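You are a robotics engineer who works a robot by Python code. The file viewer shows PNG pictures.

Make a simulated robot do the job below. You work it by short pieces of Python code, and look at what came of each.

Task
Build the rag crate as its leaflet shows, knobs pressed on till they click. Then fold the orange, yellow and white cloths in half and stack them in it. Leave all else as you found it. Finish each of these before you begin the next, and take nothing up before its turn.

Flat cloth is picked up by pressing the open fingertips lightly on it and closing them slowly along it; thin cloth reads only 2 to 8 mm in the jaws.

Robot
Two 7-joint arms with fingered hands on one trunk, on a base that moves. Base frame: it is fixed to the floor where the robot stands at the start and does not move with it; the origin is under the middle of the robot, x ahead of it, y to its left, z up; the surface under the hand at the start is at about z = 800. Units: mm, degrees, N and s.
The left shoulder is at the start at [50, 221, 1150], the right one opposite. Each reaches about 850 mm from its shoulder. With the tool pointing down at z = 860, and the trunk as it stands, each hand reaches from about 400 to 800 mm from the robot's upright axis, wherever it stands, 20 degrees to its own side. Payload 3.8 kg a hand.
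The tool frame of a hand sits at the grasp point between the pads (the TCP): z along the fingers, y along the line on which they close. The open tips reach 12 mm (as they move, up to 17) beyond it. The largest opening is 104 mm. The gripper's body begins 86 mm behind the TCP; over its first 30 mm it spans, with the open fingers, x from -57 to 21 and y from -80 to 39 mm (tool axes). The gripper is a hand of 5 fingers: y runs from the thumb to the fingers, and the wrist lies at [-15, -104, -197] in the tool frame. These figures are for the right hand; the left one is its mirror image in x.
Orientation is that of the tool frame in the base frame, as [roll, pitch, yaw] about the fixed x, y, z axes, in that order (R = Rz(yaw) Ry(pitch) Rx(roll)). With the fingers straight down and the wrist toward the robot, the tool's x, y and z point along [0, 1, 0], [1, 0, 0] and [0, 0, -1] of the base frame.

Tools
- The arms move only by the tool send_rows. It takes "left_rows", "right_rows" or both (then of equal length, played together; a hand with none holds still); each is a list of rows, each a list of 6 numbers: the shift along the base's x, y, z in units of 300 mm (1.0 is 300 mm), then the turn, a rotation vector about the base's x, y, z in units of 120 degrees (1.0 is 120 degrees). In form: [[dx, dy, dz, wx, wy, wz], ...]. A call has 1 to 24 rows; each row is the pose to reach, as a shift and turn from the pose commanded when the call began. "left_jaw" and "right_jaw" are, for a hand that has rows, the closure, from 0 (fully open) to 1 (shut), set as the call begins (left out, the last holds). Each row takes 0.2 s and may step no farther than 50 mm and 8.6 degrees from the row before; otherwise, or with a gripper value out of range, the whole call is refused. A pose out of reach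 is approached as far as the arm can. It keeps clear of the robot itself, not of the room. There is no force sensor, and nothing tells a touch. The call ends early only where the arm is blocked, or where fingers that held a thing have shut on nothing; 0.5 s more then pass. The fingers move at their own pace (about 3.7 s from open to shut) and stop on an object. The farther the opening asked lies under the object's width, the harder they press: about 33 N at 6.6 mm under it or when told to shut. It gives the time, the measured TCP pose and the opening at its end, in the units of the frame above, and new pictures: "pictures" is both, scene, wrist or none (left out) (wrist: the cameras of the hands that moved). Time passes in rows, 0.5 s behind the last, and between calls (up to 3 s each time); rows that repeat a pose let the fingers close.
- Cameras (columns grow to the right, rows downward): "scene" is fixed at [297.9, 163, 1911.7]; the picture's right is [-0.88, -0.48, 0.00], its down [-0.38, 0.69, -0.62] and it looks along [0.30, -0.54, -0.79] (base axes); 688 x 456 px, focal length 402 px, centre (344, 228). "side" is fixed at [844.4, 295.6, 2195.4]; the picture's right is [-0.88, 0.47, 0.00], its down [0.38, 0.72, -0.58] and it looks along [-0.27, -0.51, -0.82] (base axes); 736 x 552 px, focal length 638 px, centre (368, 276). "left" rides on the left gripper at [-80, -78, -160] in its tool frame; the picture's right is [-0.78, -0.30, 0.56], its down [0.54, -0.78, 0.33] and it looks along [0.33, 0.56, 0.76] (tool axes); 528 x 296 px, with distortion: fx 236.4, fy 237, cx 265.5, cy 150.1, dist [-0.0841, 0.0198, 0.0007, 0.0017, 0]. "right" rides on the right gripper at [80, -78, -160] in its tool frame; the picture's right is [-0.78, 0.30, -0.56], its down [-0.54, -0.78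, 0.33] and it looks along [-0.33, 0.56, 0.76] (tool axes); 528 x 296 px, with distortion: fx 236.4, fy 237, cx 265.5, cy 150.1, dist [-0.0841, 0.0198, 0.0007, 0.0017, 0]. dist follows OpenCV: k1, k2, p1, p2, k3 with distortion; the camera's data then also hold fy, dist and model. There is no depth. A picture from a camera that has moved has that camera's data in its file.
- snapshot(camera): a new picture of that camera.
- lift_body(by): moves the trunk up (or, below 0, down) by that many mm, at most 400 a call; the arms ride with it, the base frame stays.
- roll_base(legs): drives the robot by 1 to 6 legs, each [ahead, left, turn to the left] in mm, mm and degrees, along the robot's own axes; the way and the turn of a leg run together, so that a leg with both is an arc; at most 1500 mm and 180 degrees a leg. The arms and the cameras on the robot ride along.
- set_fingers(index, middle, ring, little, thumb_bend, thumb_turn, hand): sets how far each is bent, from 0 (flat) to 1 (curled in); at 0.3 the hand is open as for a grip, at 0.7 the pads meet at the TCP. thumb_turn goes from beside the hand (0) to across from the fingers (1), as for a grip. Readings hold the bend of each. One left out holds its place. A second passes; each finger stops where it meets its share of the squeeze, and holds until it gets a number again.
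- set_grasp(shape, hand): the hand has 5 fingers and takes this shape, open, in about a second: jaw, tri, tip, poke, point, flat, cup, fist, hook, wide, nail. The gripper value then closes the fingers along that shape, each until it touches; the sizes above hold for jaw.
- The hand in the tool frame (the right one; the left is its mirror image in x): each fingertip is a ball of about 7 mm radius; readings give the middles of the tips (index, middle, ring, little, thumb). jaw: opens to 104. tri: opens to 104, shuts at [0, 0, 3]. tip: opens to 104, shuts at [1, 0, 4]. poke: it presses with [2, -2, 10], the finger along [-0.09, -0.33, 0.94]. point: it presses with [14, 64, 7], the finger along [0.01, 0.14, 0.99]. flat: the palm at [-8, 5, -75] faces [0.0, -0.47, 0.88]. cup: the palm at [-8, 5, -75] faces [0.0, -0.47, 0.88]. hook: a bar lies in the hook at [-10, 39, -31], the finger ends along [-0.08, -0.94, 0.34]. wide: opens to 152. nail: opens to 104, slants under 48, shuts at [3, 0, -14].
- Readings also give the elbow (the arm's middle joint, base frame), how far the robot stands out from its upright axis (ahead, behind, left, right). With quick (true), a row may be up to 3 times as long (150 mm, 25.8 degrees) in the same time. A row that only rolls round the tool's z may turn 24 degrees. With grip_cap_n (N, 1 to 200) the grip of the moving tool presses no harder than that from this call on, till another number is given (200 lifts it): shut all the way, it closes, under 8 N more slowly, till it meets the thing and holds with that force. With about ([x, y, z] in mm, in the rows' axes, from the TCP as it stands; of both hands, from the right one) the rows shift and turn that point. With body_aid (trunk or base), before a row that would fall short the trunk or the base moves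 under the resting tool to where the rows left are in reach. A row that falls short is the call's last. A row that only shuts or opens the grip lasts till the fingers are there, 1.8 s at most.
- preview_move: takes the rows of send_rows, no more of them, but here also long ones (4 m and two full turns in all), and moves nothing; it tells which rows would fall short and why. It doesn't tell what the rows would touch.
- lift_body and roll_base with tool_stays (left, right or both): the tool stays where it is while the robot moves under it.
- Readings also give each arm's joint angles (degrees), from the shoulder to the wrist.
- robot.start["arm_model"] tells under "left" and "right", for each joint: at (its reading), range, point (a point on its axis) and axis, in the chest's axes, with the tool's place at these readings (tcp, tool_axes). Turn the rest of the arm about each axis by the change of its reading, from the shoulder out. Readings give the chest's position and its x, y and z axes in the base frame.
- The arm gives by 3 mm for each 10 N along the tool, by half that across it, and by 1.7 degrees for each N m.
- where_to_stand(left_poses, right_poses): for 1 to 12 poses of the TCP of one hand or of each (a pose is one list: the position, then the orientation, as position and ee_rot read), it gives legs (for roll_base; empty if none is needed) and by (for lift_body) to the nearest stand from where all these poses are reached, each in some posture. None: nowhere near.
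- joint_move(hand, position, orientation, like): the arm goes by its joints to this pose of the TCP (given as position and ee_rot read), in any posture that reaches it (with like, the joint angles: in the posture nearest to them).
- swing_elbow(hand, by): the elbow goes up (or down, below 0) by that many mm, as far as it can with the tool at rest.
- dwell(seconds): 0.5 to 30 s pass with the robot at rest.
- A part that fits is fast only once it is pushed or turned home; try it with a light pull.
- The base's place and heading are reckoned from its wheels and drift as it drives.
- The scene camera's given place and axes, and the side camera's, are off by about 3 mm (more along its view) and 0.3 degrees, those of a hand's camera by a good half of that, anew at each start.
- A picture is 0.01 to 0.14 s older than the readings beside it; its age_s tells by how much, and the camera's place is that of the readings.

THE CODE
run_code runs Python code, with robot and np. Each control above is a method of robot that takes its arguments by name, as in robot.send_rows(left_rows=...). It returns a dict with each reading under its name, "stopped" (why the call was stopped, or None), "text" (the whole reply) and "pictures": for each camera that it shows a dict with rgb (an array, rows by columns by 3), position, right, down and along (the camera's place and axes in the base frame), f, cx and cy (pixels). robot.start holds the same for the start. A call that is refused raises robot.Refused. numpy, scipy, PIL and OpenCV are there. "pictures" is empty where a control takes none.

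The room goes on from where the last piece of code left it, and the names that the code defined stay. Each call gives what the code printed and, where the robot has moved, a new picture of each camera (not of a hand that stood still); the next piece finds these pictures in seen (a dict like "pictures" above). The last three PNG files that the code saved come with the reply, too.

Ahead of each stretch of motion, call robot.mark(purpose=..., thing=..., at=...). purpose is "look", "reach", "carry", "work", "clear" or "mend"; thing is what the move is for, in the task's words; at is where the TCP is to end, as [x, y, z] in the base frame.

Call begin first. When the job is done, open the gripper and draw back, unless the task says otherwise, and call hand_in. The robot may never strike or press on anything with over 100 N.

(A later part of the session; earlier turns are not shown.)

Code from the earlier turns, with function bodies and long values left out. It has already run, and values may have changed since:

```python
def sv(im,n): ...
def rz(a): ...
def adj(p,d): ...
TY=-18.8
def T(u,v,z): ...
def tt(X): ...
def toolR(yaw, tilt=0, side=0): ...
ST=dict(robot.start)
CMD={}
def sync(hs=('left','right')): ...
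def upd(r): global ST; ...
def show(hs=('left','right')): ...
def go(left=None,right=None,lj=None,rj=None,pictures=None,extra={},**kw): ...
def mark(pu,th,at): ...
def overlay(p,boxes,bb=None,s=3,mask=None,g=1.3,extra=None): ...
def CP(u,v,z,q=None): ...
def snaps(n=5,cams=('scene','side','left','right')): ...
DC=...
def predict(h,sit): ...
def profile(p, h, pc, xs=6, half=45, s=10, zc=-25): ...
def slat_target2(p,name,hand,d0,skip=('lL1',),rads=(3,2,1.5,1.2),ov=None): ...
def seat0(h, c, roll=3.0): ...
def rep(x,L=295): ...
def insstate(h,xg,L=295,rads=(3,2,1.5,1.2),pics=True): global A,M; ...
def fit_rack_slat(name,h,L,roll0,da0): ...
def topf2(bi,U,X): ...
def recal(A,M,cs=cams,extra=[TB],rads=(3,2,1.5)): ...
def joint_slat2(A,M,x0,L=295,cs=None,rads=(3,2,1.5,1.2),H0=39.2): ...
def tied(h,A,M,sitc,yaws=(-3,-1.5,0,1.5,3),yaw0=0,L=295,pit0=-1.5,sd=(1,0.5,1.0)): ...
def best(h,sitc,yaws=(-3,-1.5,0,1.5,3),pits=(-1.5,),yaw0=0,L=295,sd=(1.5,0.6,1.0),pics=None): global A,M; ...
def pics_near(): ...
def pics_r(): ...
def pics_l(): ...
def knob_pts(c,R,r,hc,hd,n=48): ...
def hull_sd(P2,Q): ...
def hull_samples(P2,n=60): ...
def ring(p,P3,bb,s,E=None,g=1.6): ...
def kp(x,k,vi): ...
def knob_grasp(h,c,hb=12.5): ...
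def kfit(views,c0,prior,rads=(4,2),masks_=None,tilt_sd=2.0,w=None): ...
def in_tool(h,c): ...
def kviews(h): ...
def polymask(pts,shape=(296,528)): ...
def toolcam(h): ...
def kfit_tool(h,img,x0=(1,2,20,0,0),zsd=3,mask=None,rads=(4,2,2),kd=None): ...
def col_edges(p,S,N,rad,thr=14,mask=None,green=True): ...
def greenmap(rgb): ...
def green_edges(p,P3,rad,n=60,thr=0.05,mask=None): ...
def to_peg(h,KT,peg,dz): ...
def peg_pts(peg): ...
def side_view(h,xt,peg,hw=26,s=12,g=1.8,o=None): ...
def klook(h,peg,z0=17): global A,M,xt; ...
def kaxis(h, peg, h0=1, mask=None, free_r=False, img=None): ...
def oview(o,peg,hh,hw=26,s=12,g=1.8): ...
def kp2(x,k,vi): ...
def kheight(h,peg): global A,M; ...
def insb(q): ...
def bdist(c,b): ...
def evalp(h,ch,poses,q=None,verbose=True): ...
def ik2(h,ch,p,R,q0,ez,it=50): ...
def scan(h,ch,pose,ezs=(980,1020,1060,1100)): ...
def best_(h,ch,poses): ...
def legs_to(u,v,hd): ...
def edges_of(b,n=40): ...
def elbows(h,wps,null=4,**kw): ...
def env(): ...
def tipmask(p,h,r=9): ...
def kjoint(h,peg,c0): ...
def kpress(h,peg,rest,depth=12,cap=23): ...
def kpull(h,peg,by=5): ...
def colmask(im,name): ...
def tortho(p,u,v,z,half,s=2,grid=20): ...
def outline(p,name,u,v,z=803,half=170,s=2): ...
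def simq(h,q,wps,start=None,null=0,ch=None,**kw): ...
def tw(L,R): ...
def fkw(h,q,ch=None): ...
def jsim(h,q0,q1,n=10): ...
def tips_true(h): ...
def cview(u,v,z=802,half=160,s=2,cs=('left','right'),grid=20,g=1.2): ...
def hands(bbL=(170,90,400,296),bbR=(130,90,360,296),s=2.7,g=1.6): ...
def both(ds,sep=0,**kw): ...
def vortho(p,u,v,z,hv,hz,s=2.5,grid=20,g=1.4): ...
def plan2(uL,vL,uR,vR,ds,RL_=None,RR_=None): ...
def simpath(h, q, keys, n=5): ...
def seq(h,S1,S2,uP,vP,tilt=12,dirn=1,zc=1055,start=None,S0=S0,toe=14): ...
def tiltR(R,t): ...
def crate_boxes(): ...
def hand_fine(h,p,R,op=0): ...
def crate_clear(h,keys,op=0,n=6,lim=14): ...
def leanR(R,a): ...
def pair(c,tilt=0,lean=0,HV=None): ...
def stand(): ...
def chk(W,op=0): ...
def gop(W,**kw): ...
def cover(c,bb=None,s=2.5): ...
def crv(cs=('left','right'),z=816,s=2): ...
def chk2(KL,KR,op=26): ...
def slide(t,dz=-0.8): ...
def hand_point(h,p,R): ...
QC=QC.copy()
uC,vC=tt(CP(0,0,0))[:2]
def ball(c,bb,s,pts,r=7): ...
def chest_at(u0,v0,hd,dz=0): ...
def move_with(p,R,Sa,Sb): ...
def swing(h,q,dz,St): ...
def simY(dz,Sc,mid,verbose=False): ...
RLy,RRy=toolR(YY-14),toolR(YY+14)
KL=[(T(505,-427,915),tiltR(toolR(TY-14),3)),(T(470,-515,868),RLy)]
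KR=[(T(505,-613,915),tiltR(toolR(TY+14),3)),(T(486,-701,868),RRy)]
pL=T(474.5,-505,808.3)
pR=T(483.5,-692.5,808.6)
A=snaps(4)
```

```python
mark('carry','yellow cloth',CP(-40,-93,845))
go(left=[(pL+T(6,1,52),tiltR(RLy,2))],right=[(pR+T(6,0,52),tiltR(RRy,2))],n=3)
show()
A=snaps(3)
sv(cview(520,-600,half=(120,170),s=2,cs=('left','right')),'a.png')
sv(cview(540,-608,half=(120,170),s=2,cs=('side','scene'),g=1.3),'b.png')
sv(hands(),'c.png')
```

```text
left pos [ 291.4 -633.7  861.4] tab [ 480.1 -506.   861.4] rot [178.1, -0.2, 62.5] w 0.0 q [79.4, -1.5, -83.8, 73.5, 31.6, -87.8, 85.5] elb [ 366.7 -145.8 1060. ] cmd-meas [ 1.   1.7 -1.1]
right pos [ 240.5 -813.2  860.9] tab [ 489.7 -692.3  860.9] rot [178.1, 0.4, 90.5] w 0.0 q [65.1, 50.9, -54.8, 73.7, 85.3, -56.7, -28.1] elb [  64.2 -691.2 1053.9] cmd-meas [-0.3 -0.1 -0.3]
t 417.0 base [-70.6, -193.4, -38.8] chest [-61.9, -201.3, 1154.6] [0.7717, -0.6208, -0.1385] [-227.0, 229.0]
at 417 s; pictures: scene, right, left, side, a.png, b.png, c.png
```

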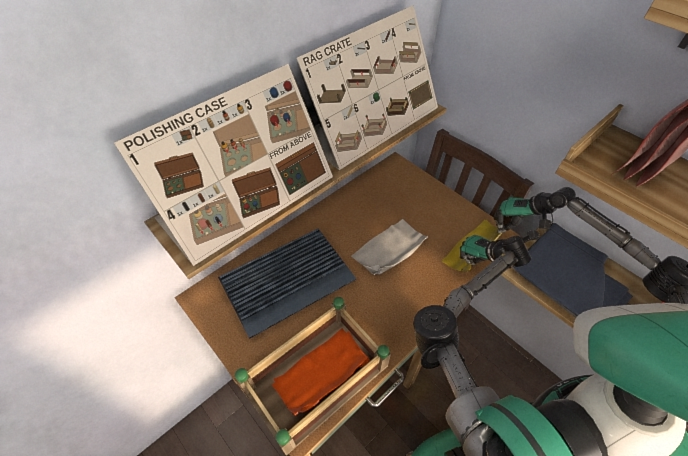

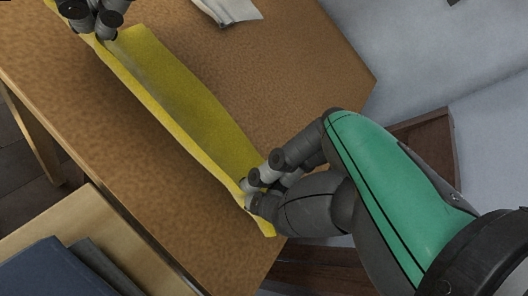

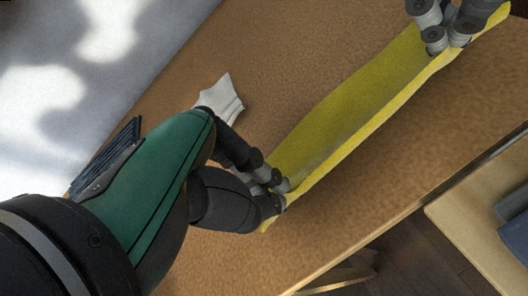

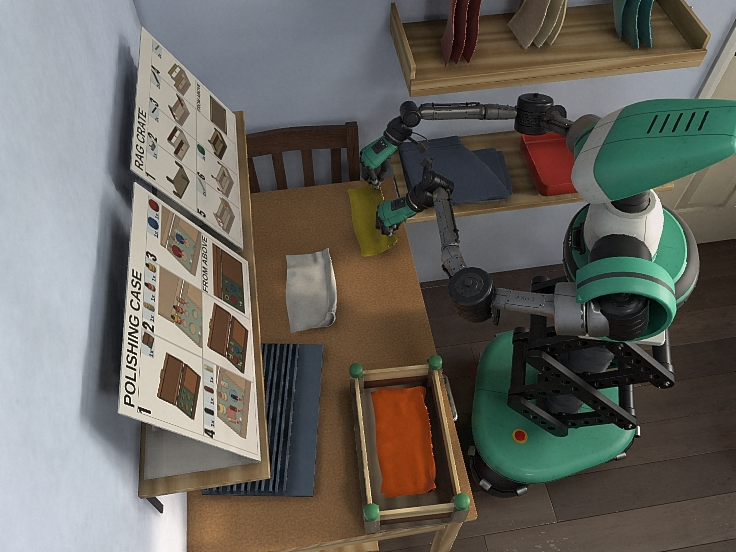

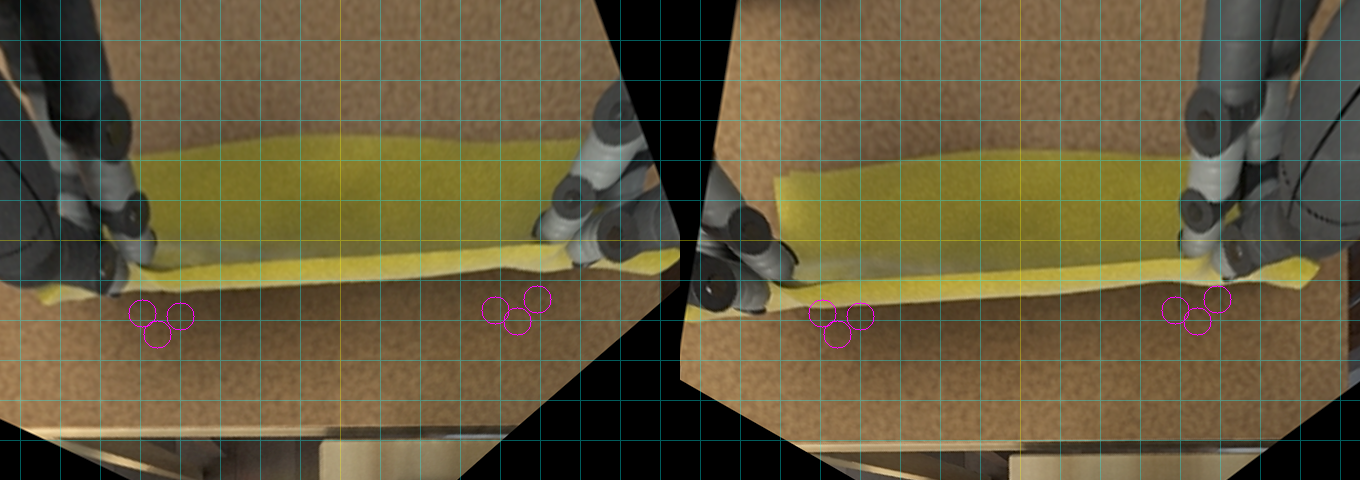

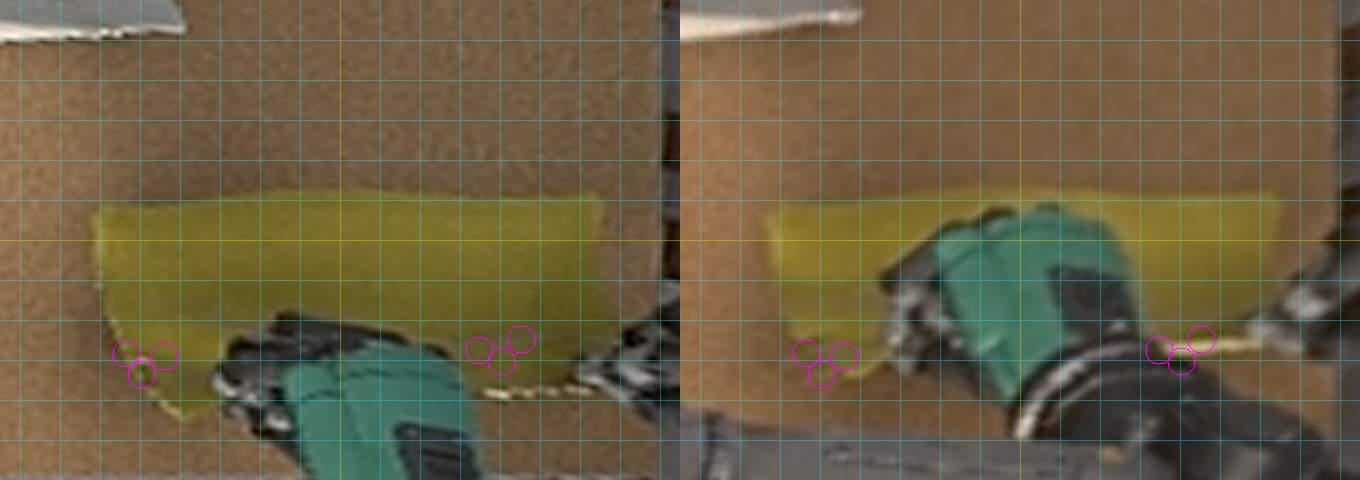

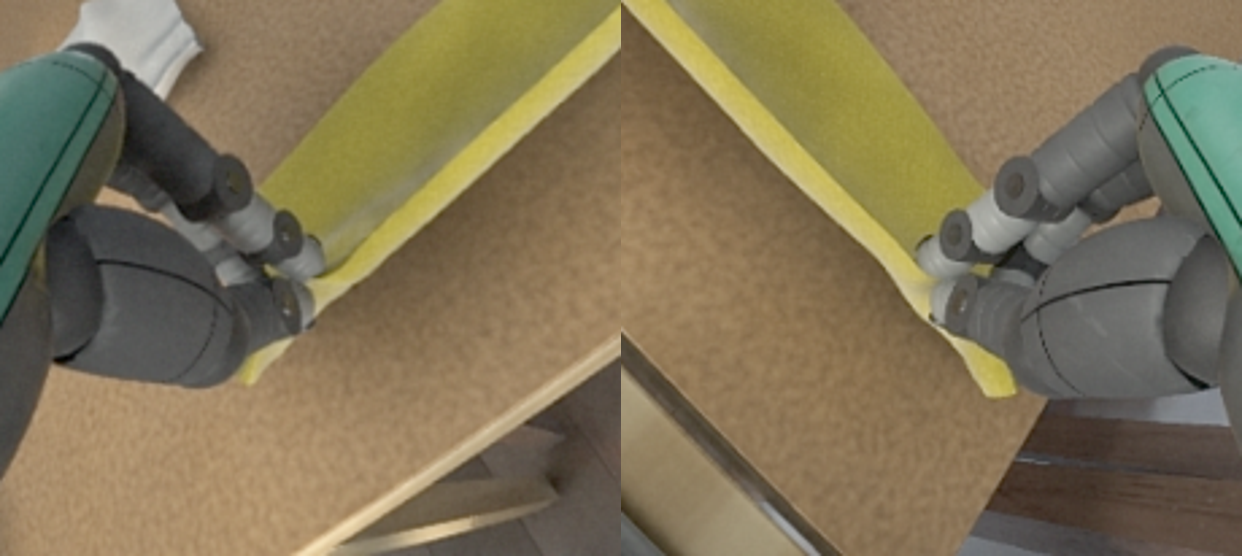

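```python
HV=94.5
def pair(c,tilt=0,lean=0,phi=0,toe=14):
    Z=rz(phi); d=Z@T(0,HV,0)
    return (c+d,Z@leanR(tiltR(toolR(TY-toe),tilt),lean)),(c-d,Z@leanR(tiltR(toolR(TY+toe),tilt),lean))
Sb=stand(); Sc=(15,-195,4,0); PC=QC[2]-TY
Wa=[(T(508,-592,935),8,0,1),(T(474,-520,958),10,0,-12)]
Wb=[(T(560,-232,1035),10,0,2),(CP(15,-75,1045),10,0,PC),(CP(65,0,1042),8,0,PC),(CP(110,0,1025),4,0,PC),(CP(110,0,982),0,0,PC)]
Wc=[(CP(52,0,928),-4,0,PC),(CP(-10,0,876),-12,0,PC),(CP(-42,0,846),-20,0,PC)]
for i,h in enumerate(('left','right')):
    K_=[(*CMD[h],Sb)]+[(*pair(*w)[i],Sb) for w in Wa]; K_+=[(*move_with(*K_[-1][:2],Sb,Sc),Sc)]; print(np.round(tt(K_[-1][0])))
    K_+=[(*pair(*w)[i],Sc) for w in Wb+Wc]
    q,o=simpath(h,ST[h+'_joint angles'],K_); print(h,[x[:3] for x in o],o[-1][4:]); print('  ',crate_clear(h,K_,lim=12),'OPEN',crate_clear(h,K_[-1:]*2,op=26,n=1,lim=10))
print(legs_to(*Sc[:3]))
```

```text
[ 560. -195.  958.]
left [(23, 2, 113), (25, 6, 127), (27, 6, 143), (30, 6, 183), (29, 4, 220), (38, 4, 253), (50, 6, 232), (50, 6, 208), (51, 6, 190), (52, 6, 184), (47, 6, 173)] ([173, 289, 1095], [73, 65, -72, 91, 83, -68, 4])
   {('lit_p', 'short+1'): (7, np.float64(10.8))} OPEN {('lit_p', 'short+1'): (7, np.float64(0.0))}
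[ 600. -380.  958.]
right [(59, 6, 66), (33, 4, 55), (30, 4, 55), (24, 4, 56), (19, 6, 64), (21, 6, 167), (16, 2, 210), (15, 2, 222), (17, 2, 188), (21, 2, 160), (22, 2, 144)] ([343, -365, 1027], [71, -1, -70, 73, 45, -86, 60])
   {('lit_p', 'short-1'): (7, np.float64(10.8))} OPEN {('lit_p', 'short-1'): (7, np.float64(0.0))}
[[17.940490428344063, 13.5421621408137, 23.999999999999996]]
at 417 s; pictures: none, as the robot has not moved
```

```python
r=gop(Wa,step=34); print(r['stopped'])
if not r['stopped']:
    r=upd(robot.roll_base(legs=legs_to(*Sc[:3]))); sync(); print(r['stopped']); show()
A=snaps(4)
sv(np.vstack([cover('left',s=2.3),cover('right',s=2.3)]),'a.png')
```

```text
None
None
left pos [ 466.1 -367.6  959.8] tab [ 559.7 -197.8  959.8] rot [170.2, -2.2, 69.5] w 0.0 q [87.0, 21.5, -80.9, 104.0, 35.7, -85.8, 73.1] elb [ 322.4  126.7 1100. ] cmd-meas [0. 0. 0.]
right pos [ 445.3 -552.5  958.5] tab [ 599.6 -379.5  958.5] rot [170.2, 2.3, 97.4] w 0.0 q [65.5, 64.6, -54.4, 111.2, 60.8, -56.7, 22.5] elb [ 233.  -657.2 1085.2] cmd-meas [0. 0. 0.]
t 420.6 base [-48.7, -191.6, -14.6] chest [-38.2, -195.2, 1154.3] [0.9581, -0.2508, -0.1385] [-227.0, 229.0]
at 422 s; pictures: scene, right, left, side, a.png
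```

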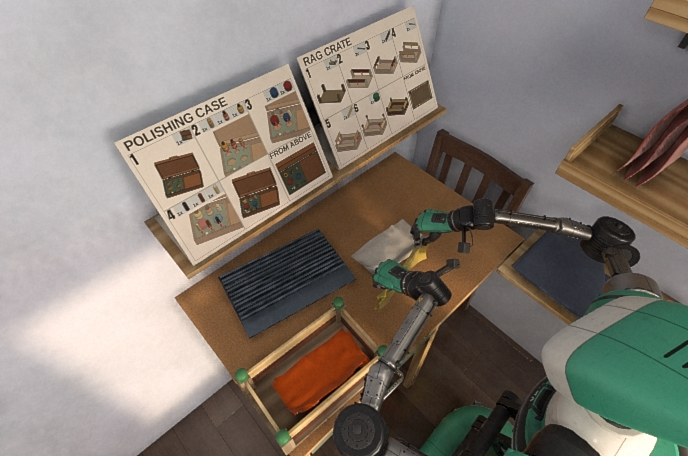

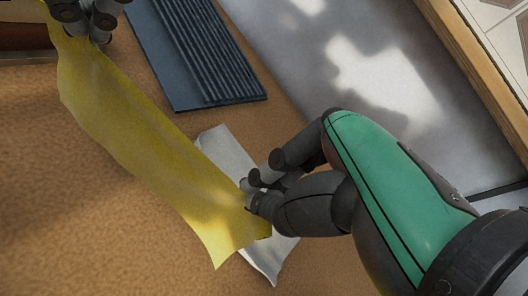

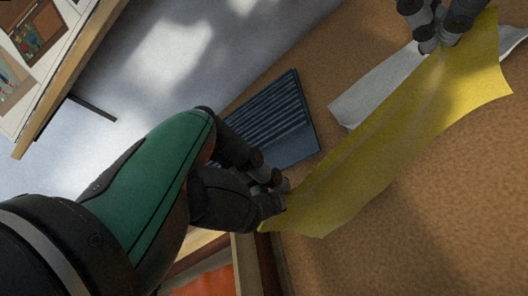

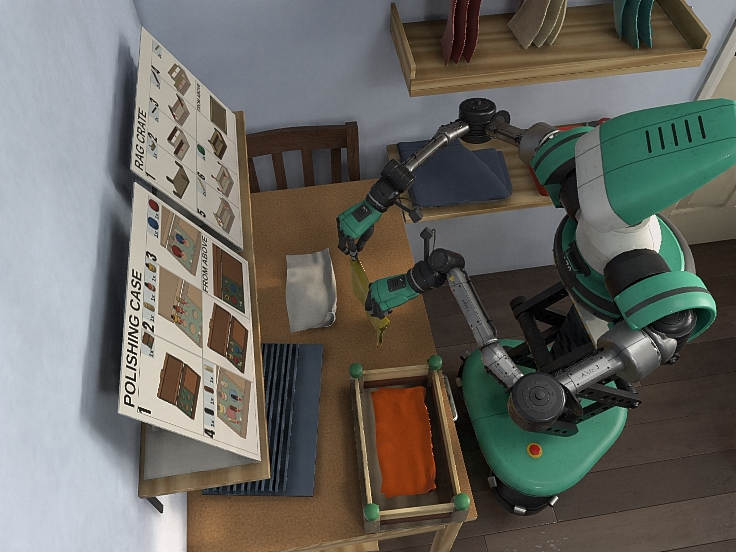

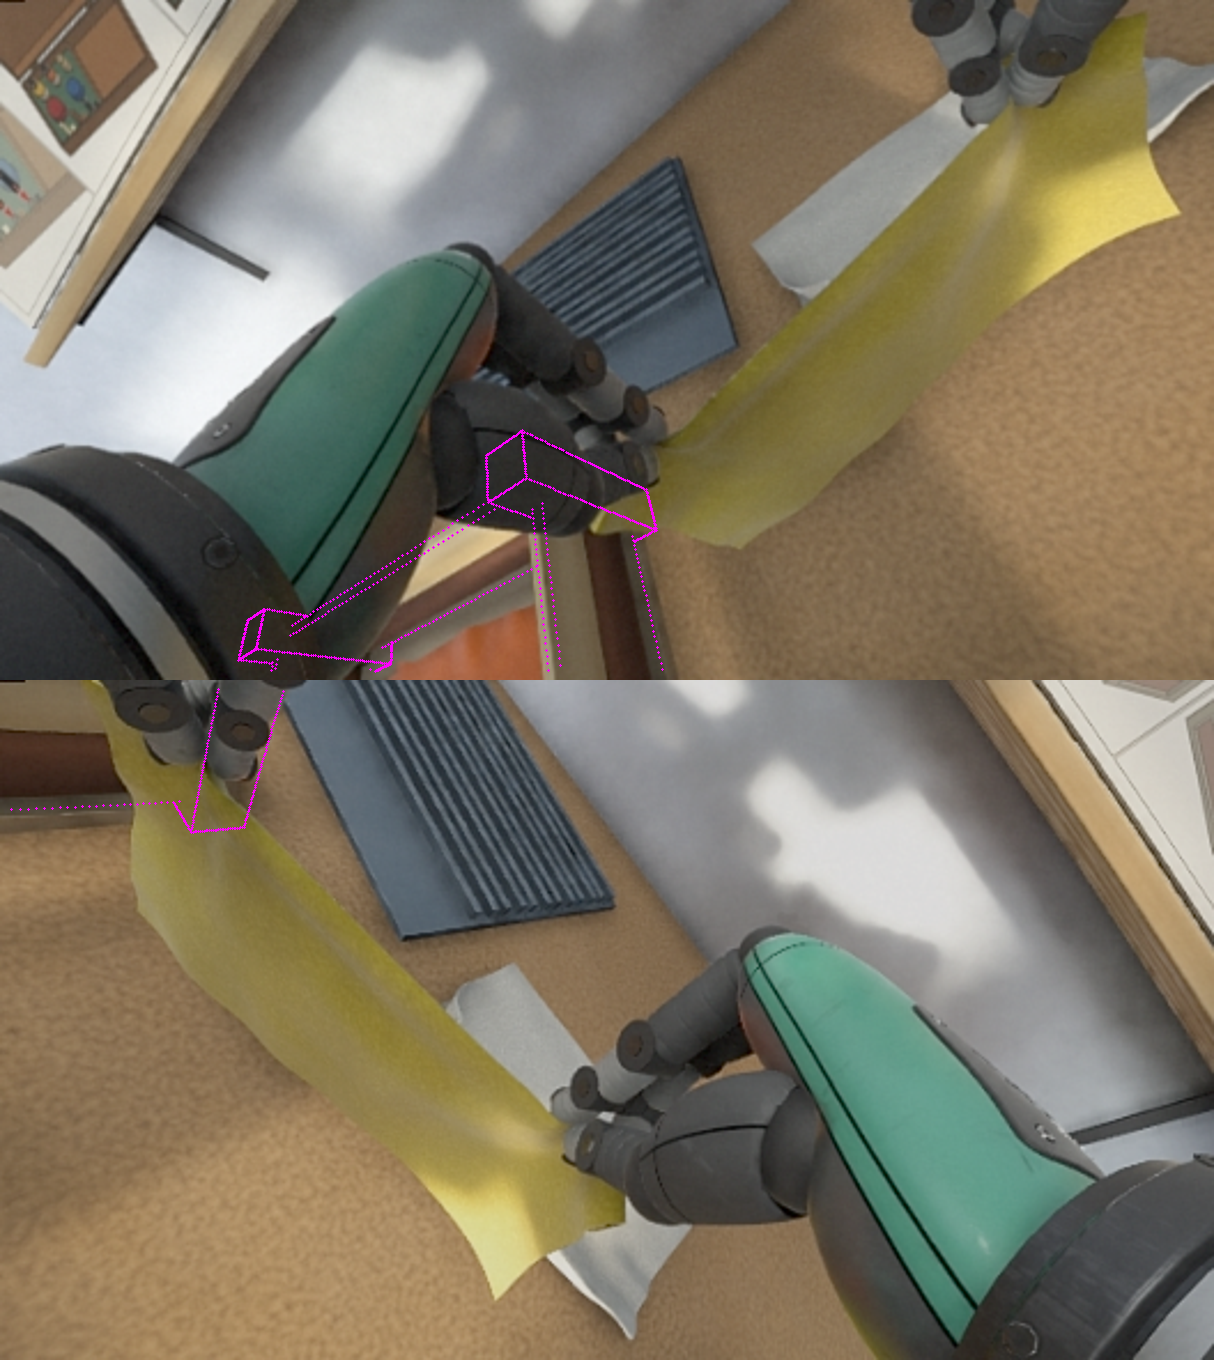

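```python
Wb=[(T(566,-245,1035),10,0,4),(CP(15,-75,1045),10,0,PC),(CP(65,0,1042),8,0,PC),(CP(113,0,1028),4,0,PC),(CP(113,0,982),0,0,PC)]
r=gop(Wb,step=34); print(r['stopped']); show()
A=snaps(4)
sv(np.vstack([cover('left',s=2.3),cover('right',s=2.3)]),'a.png')
sv(np.hstack([overlay(A['scene'],[],(215,270,415,456),3.4,g=1.4),overlay(A['side'],[],(300,340,500,526),3.4,g=1.4)]),'b.png')
sv(np.hstack([cview(uC,vC,z=892,half=(130,190),s=1.8,cs=(c,),grid=20,g=1.3) for c in('left','right')]),'c.png')
```

```text
None
left pos [680.5 -71.3 982.4] tab [667.2 151.8 982.4] rot [179.8, 0.0, 54.1] w 0.0 q [87.9, 48.4, -67.3, 68.2, 80.6, -64.1, -4.3] elb [ 249.1  242.1 1121.9] cmd-meas [-0.2  1.6 -0.4]
right pos [ 611.5 -242.9  981.7] tab [657.2 -32.9 981.7] rot [179.9, 0.1, 82.5] w 0.0 q [99.2, -5.8, -85.2, 49.6, 59.2, -70.1, 52.1] elb [ 364.2 -334.8 1156.1] cmd-meas [-0.8 -2.5  0.3]
t 425.9 base [-48.6, -191.5, -14.6] chest [-36.5, -194.3, 1153.4] [0.9575, -0.252, -0.1407] [-227.0, 229.0]
at 427 s; pictures: scene, right, left, side, a.png, b.png, c.png
```

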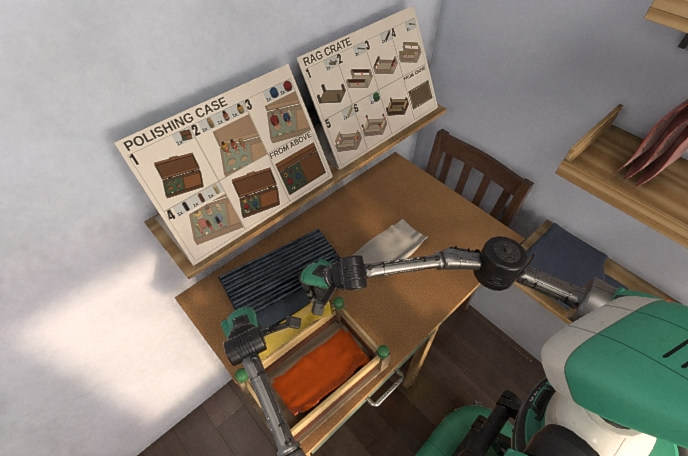

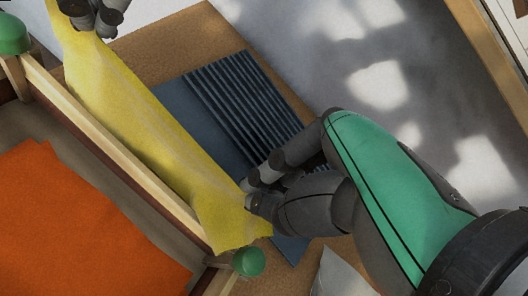

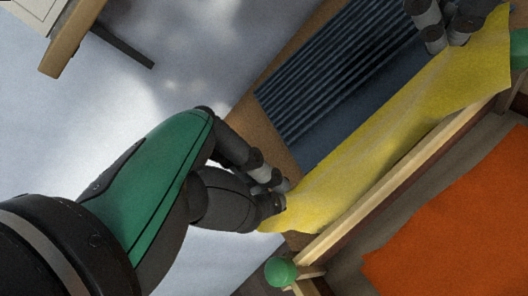

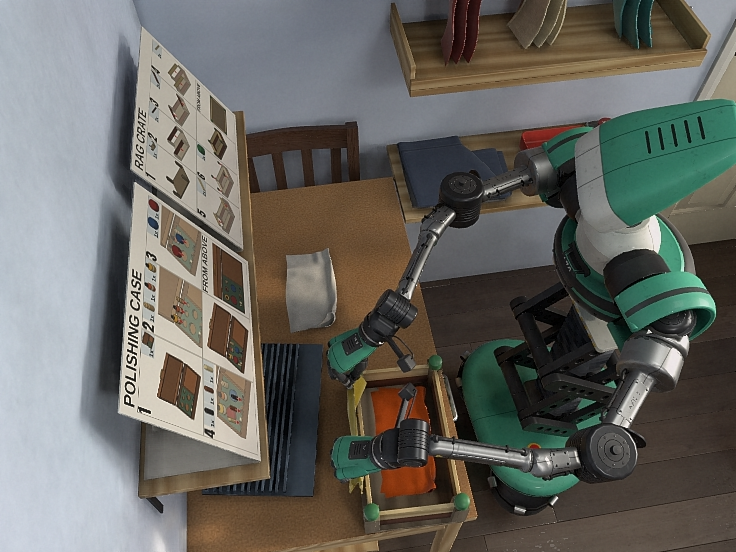

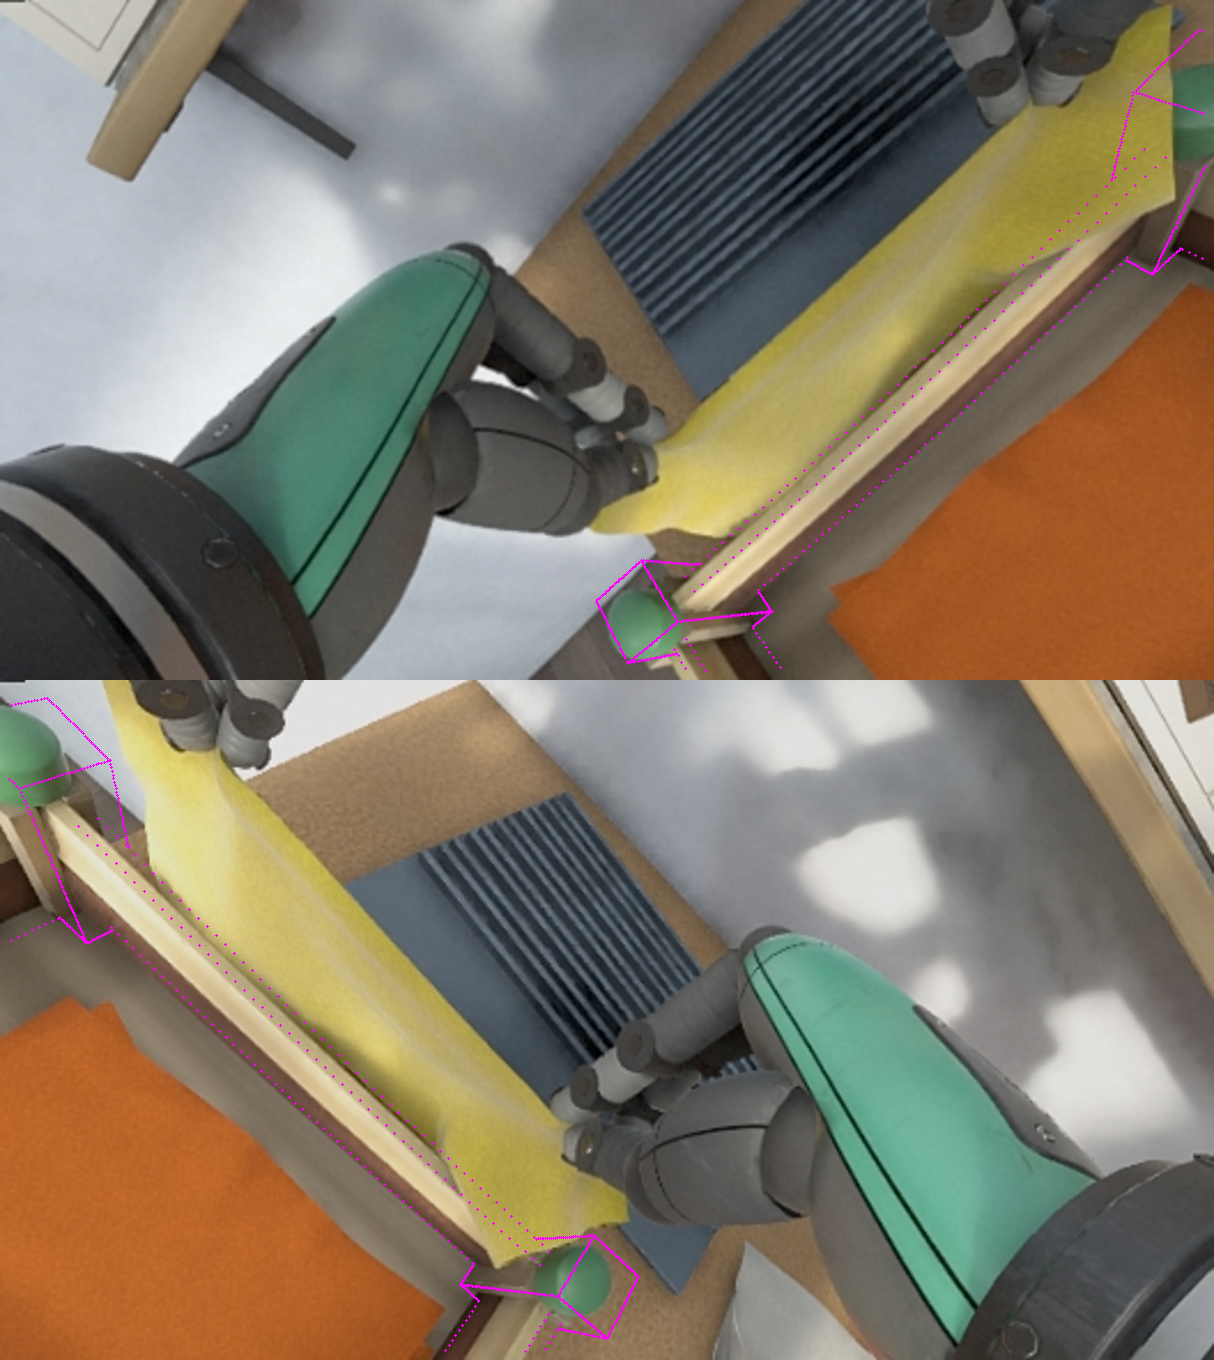

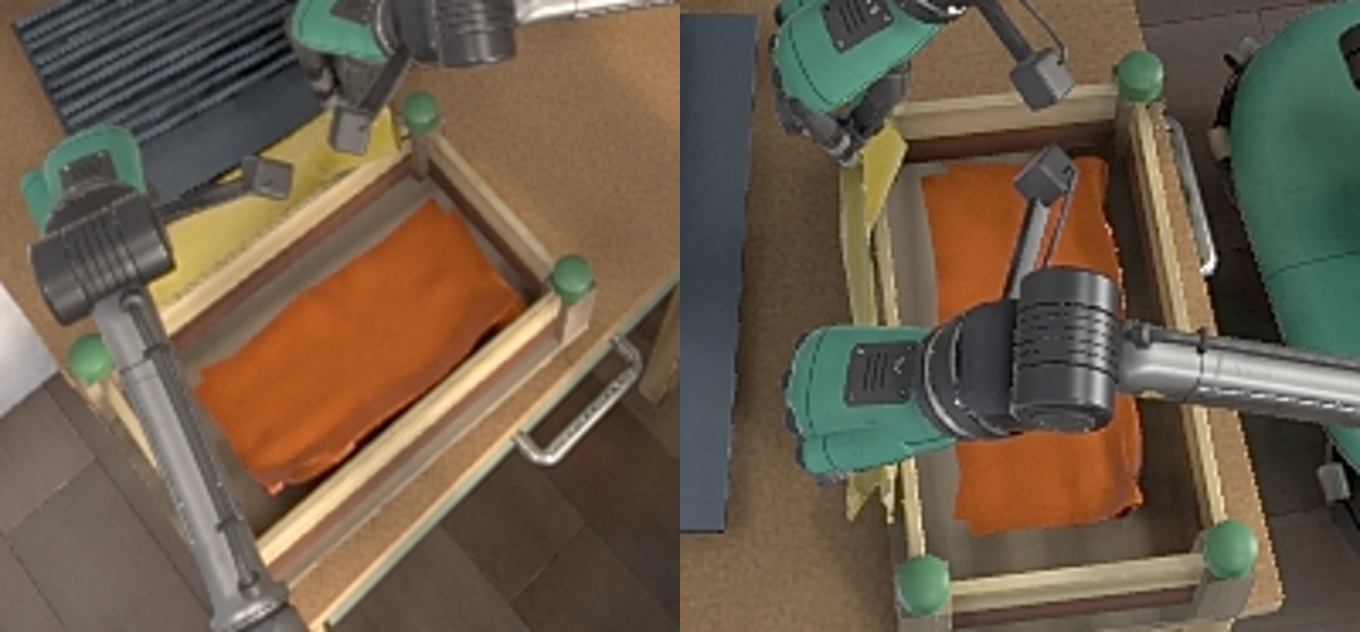

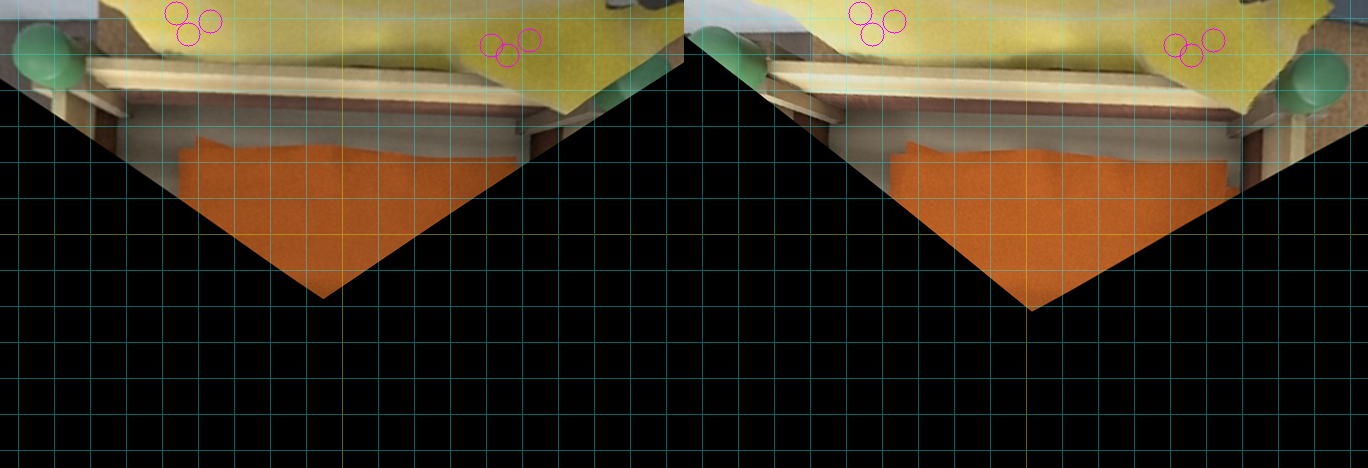

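```python
W=[(CP(140,3,994),3,0,PC),(CP(134,3,970),1,0,PC),(CP(85,3,952),-1,0,PC)]
chk(W)
r=gop(W,step=18); print(r['stopped']); show()
A=snaps(4)
sv(np.vstack([overlay(A[c],[],None,2.3,g=1.4) for c in('left','right')]),'a.png')
sv(np.hstack([overlay(A['scene'],[],(215,270,415,456),3.4,g=1.4),overlay(A['side'],[],(300,340,500,526),3.4,g=1.4)]),'b.png')
```

```text
left [(51, 6, 209), (53, 6, 198), (53, 6, 195)] ([225, 260, 1112], [83, 54, -68, 76, 81, -62, -2])
   {} OPEN {}
right [(13, 2, 218), (13, 2, 228), (15, 2, 208)] ([369, -351, 1143], [96, -3, -87, 58, 57, -71, 59])
   {} OPEN {}
None
left pos [654.2 -57.4 952.8] tab [637.8 156.5 952.8] rot [-179.3, 0.3, 54.2] w 0.0 q [82.2, 53.9, -66.2, 76.2, 79.7, -62.1, -1.6] elb [ 224.1  260.3 1109. ] cmd-meas [ 1.2  0.8 -0.8]
right pos [ 586.2 -229.4  952.4] tab [628.9 -28.2 952.4] rot [-179.5, -0.6, 82.5] w 0.0 q [95.9, -2.6, -86.7, 58.8, 56.3, -70.7, 59.0] elb [ 367.8 -351.1 1141.9] cmd-meas [-0.4 -2.9 -0.4]
t 429.1 base [-48.7, -191.5, -14.6] chest [-38.4, -193.9, 1155.1] [0.9579, -0.2521, -0.1371] [-227.0, 229.0]
at 432 s; pictures: scene, right, left, side, a.png, b.png
```

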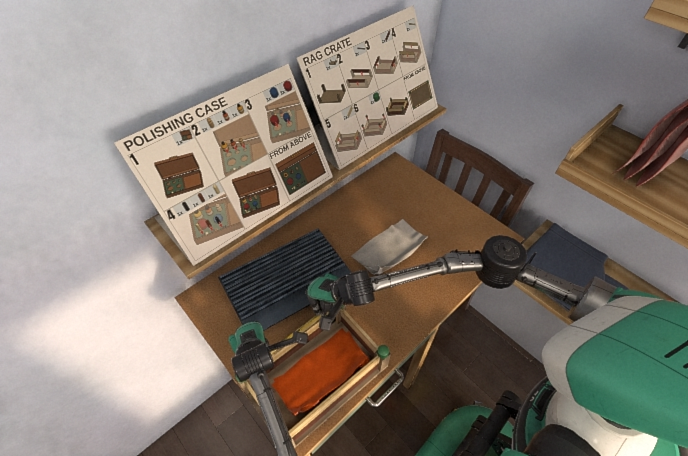

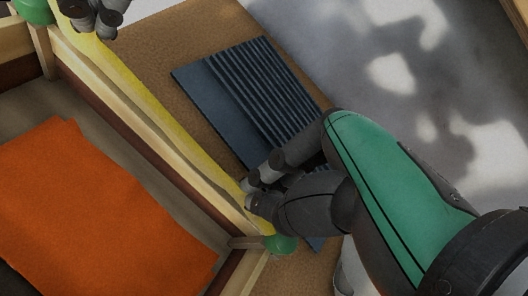

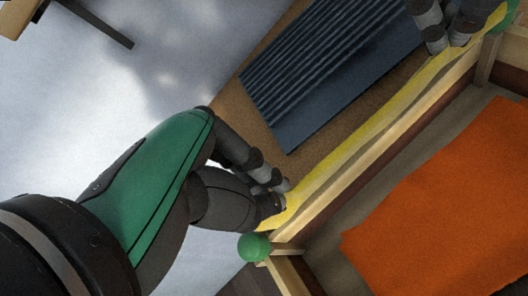

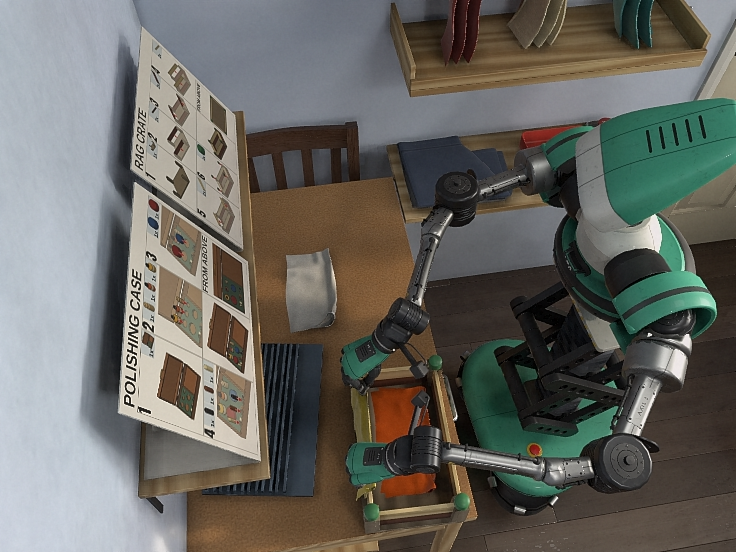

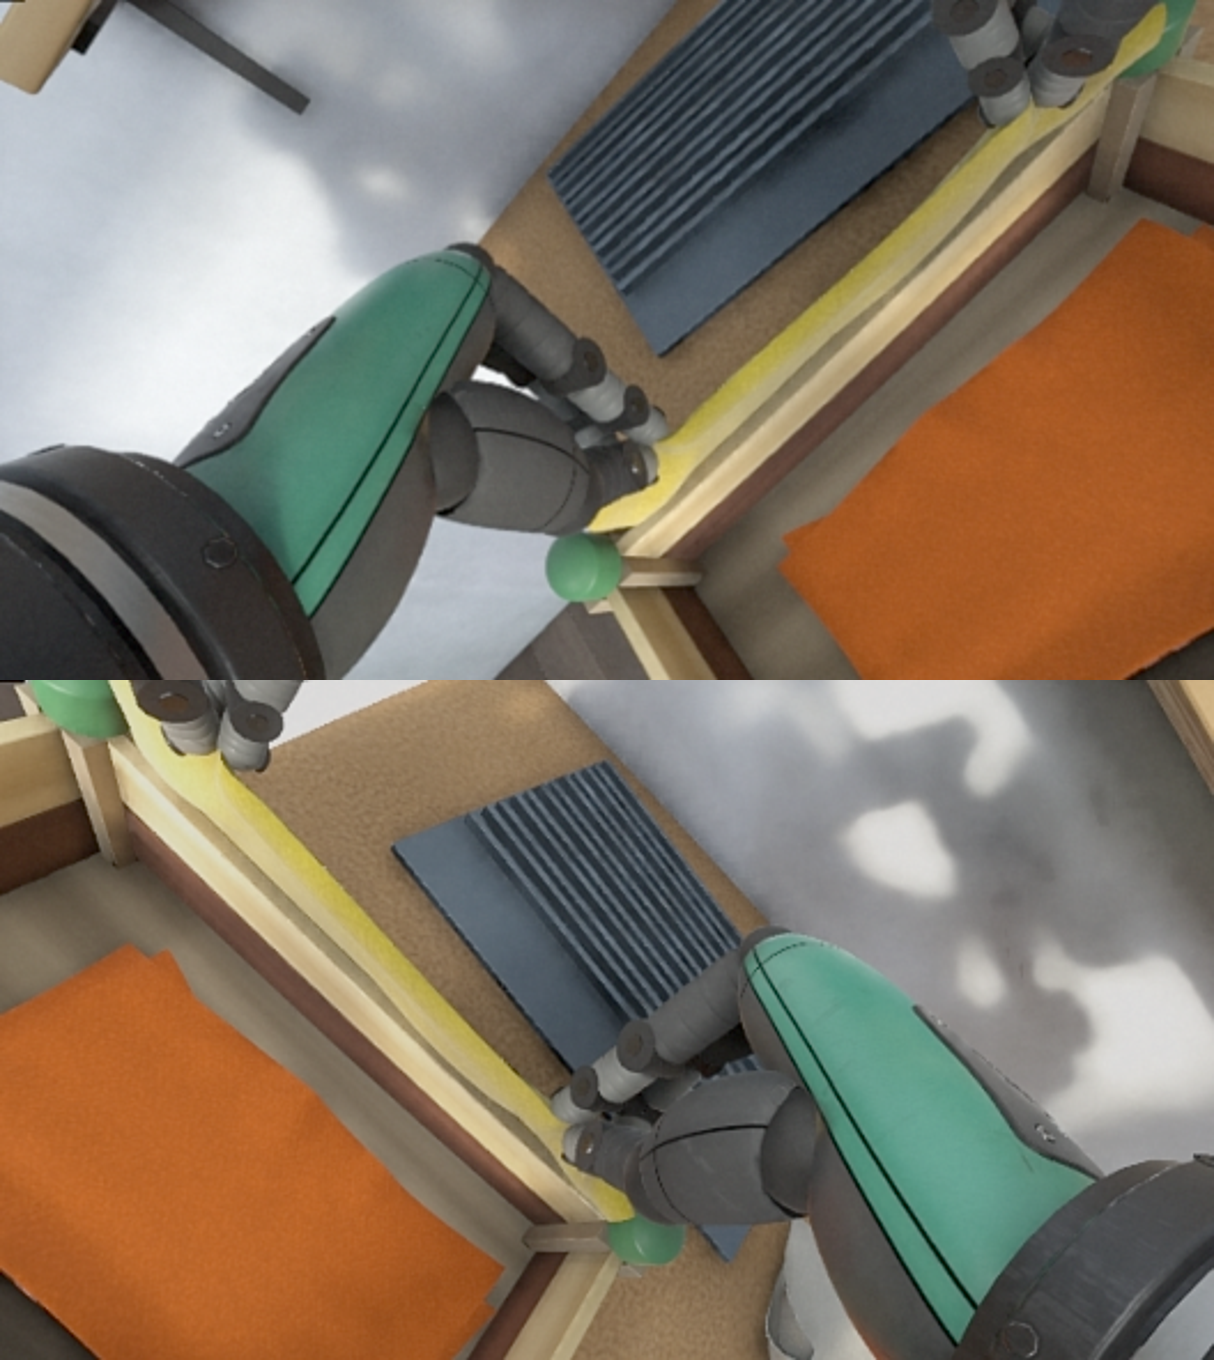

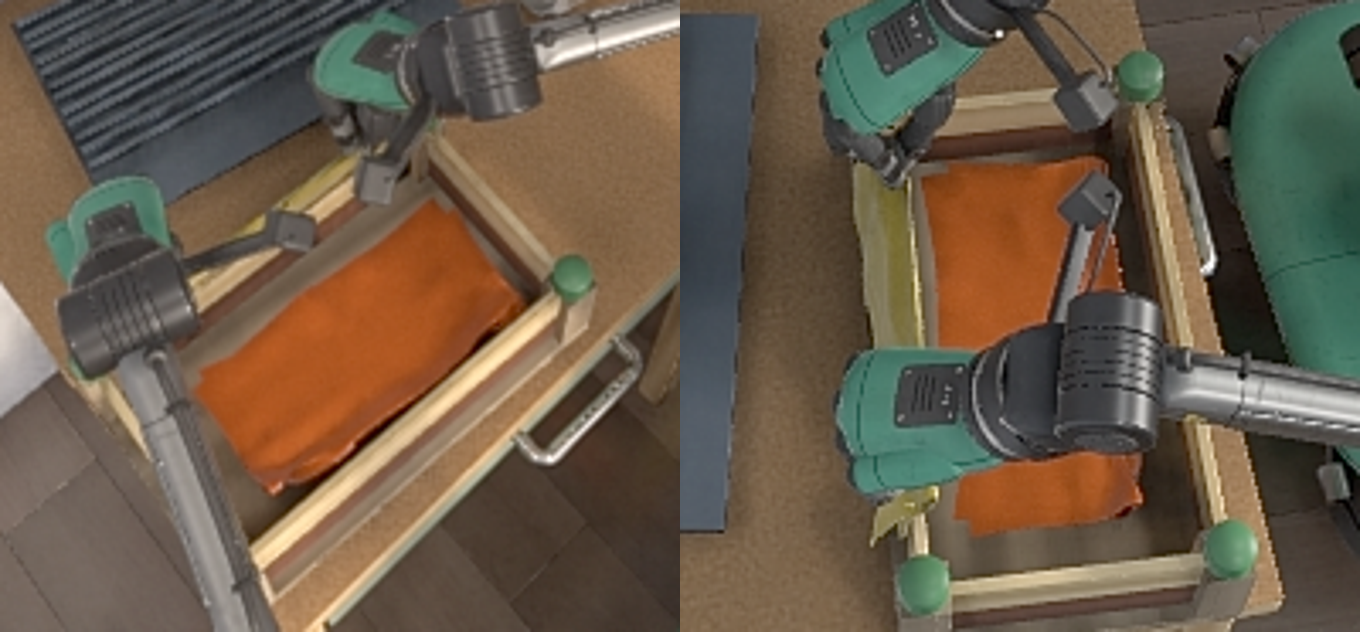

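```python
Wc=[(CP(48,3,924),-5,0,PC),(CP(-14,3,876),-13,0,PC),(CP(-48,3,846),-20,0,PC)]
chk([(c+T(4,-4,0),*x) for c,*x in Wc])
r=gop(Wc,step=20); print(r['stopped']); show()
A=snaps(4)
sv(crv(z=822),'a.png')
sv(np.hstack([overlay(A['scene'],[],(215,270,415,456),3.4,g=1.4),overlay(A['side'],[],(300,340,500,526),3.4,g=1.4)]),'b.png')
```

```text
left [(52, 6, 187), (50, 6, 182), (47, 6, 174)] ([171, 288, 1095], [73, 65, -71, 91, 83, -68, 4])
   {('lit_p', 'short+1'): (8, np.float64(2.7))} OPEN {('lit_p', 'short+1'): (8, np.float64(0.0))}
right [(21, 2, 202), (24, 2, 187), (25, 2, 170)] ([366, -378, 1085], [85, 2, -88, 74, 63, -76, 68])
   {('lit_p', 'short-1'): (7, np.float64(3.0)), ('lit_k', 'short-1'): (12, np.float64(3.0))} OPEN {('lit_p', 'short-1'): (7, np.float64(1.0))}
None
left pos [531.7  -8.8 846.8] tab [506.2 163.  846.8] rot [-160.9, 5.0, 54.8] w 0.0 q [73.0, 66.1, -71.8, 91.8, 83.7, -67.3, 4.0] elb [ 166.7  292.4 1095.9] cmd-meas [ 0.   1.2 -0.8]
right pos [ 463.  -180.1  846.5] tab [496.3 -21.3 846.5] rot [-160.7, -5.0, 81.5] w 0.0 q [84.8, 1.8, -87.9, 74.3, 62.3, -76.6, 68.9] elb [ 364.8 -373.4 1083. ] cmd-meas [-0.8 -3.3 -0.5]
t 434.6 base [-48.6, -191.5, -14.6] chest [-37.3, -193.9, 1154.2] [0.9577, -0.252, -0.139] [-227.0, 229.0]
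at 437 s; pictures: scene, right, left, side, a.png, b.png
```

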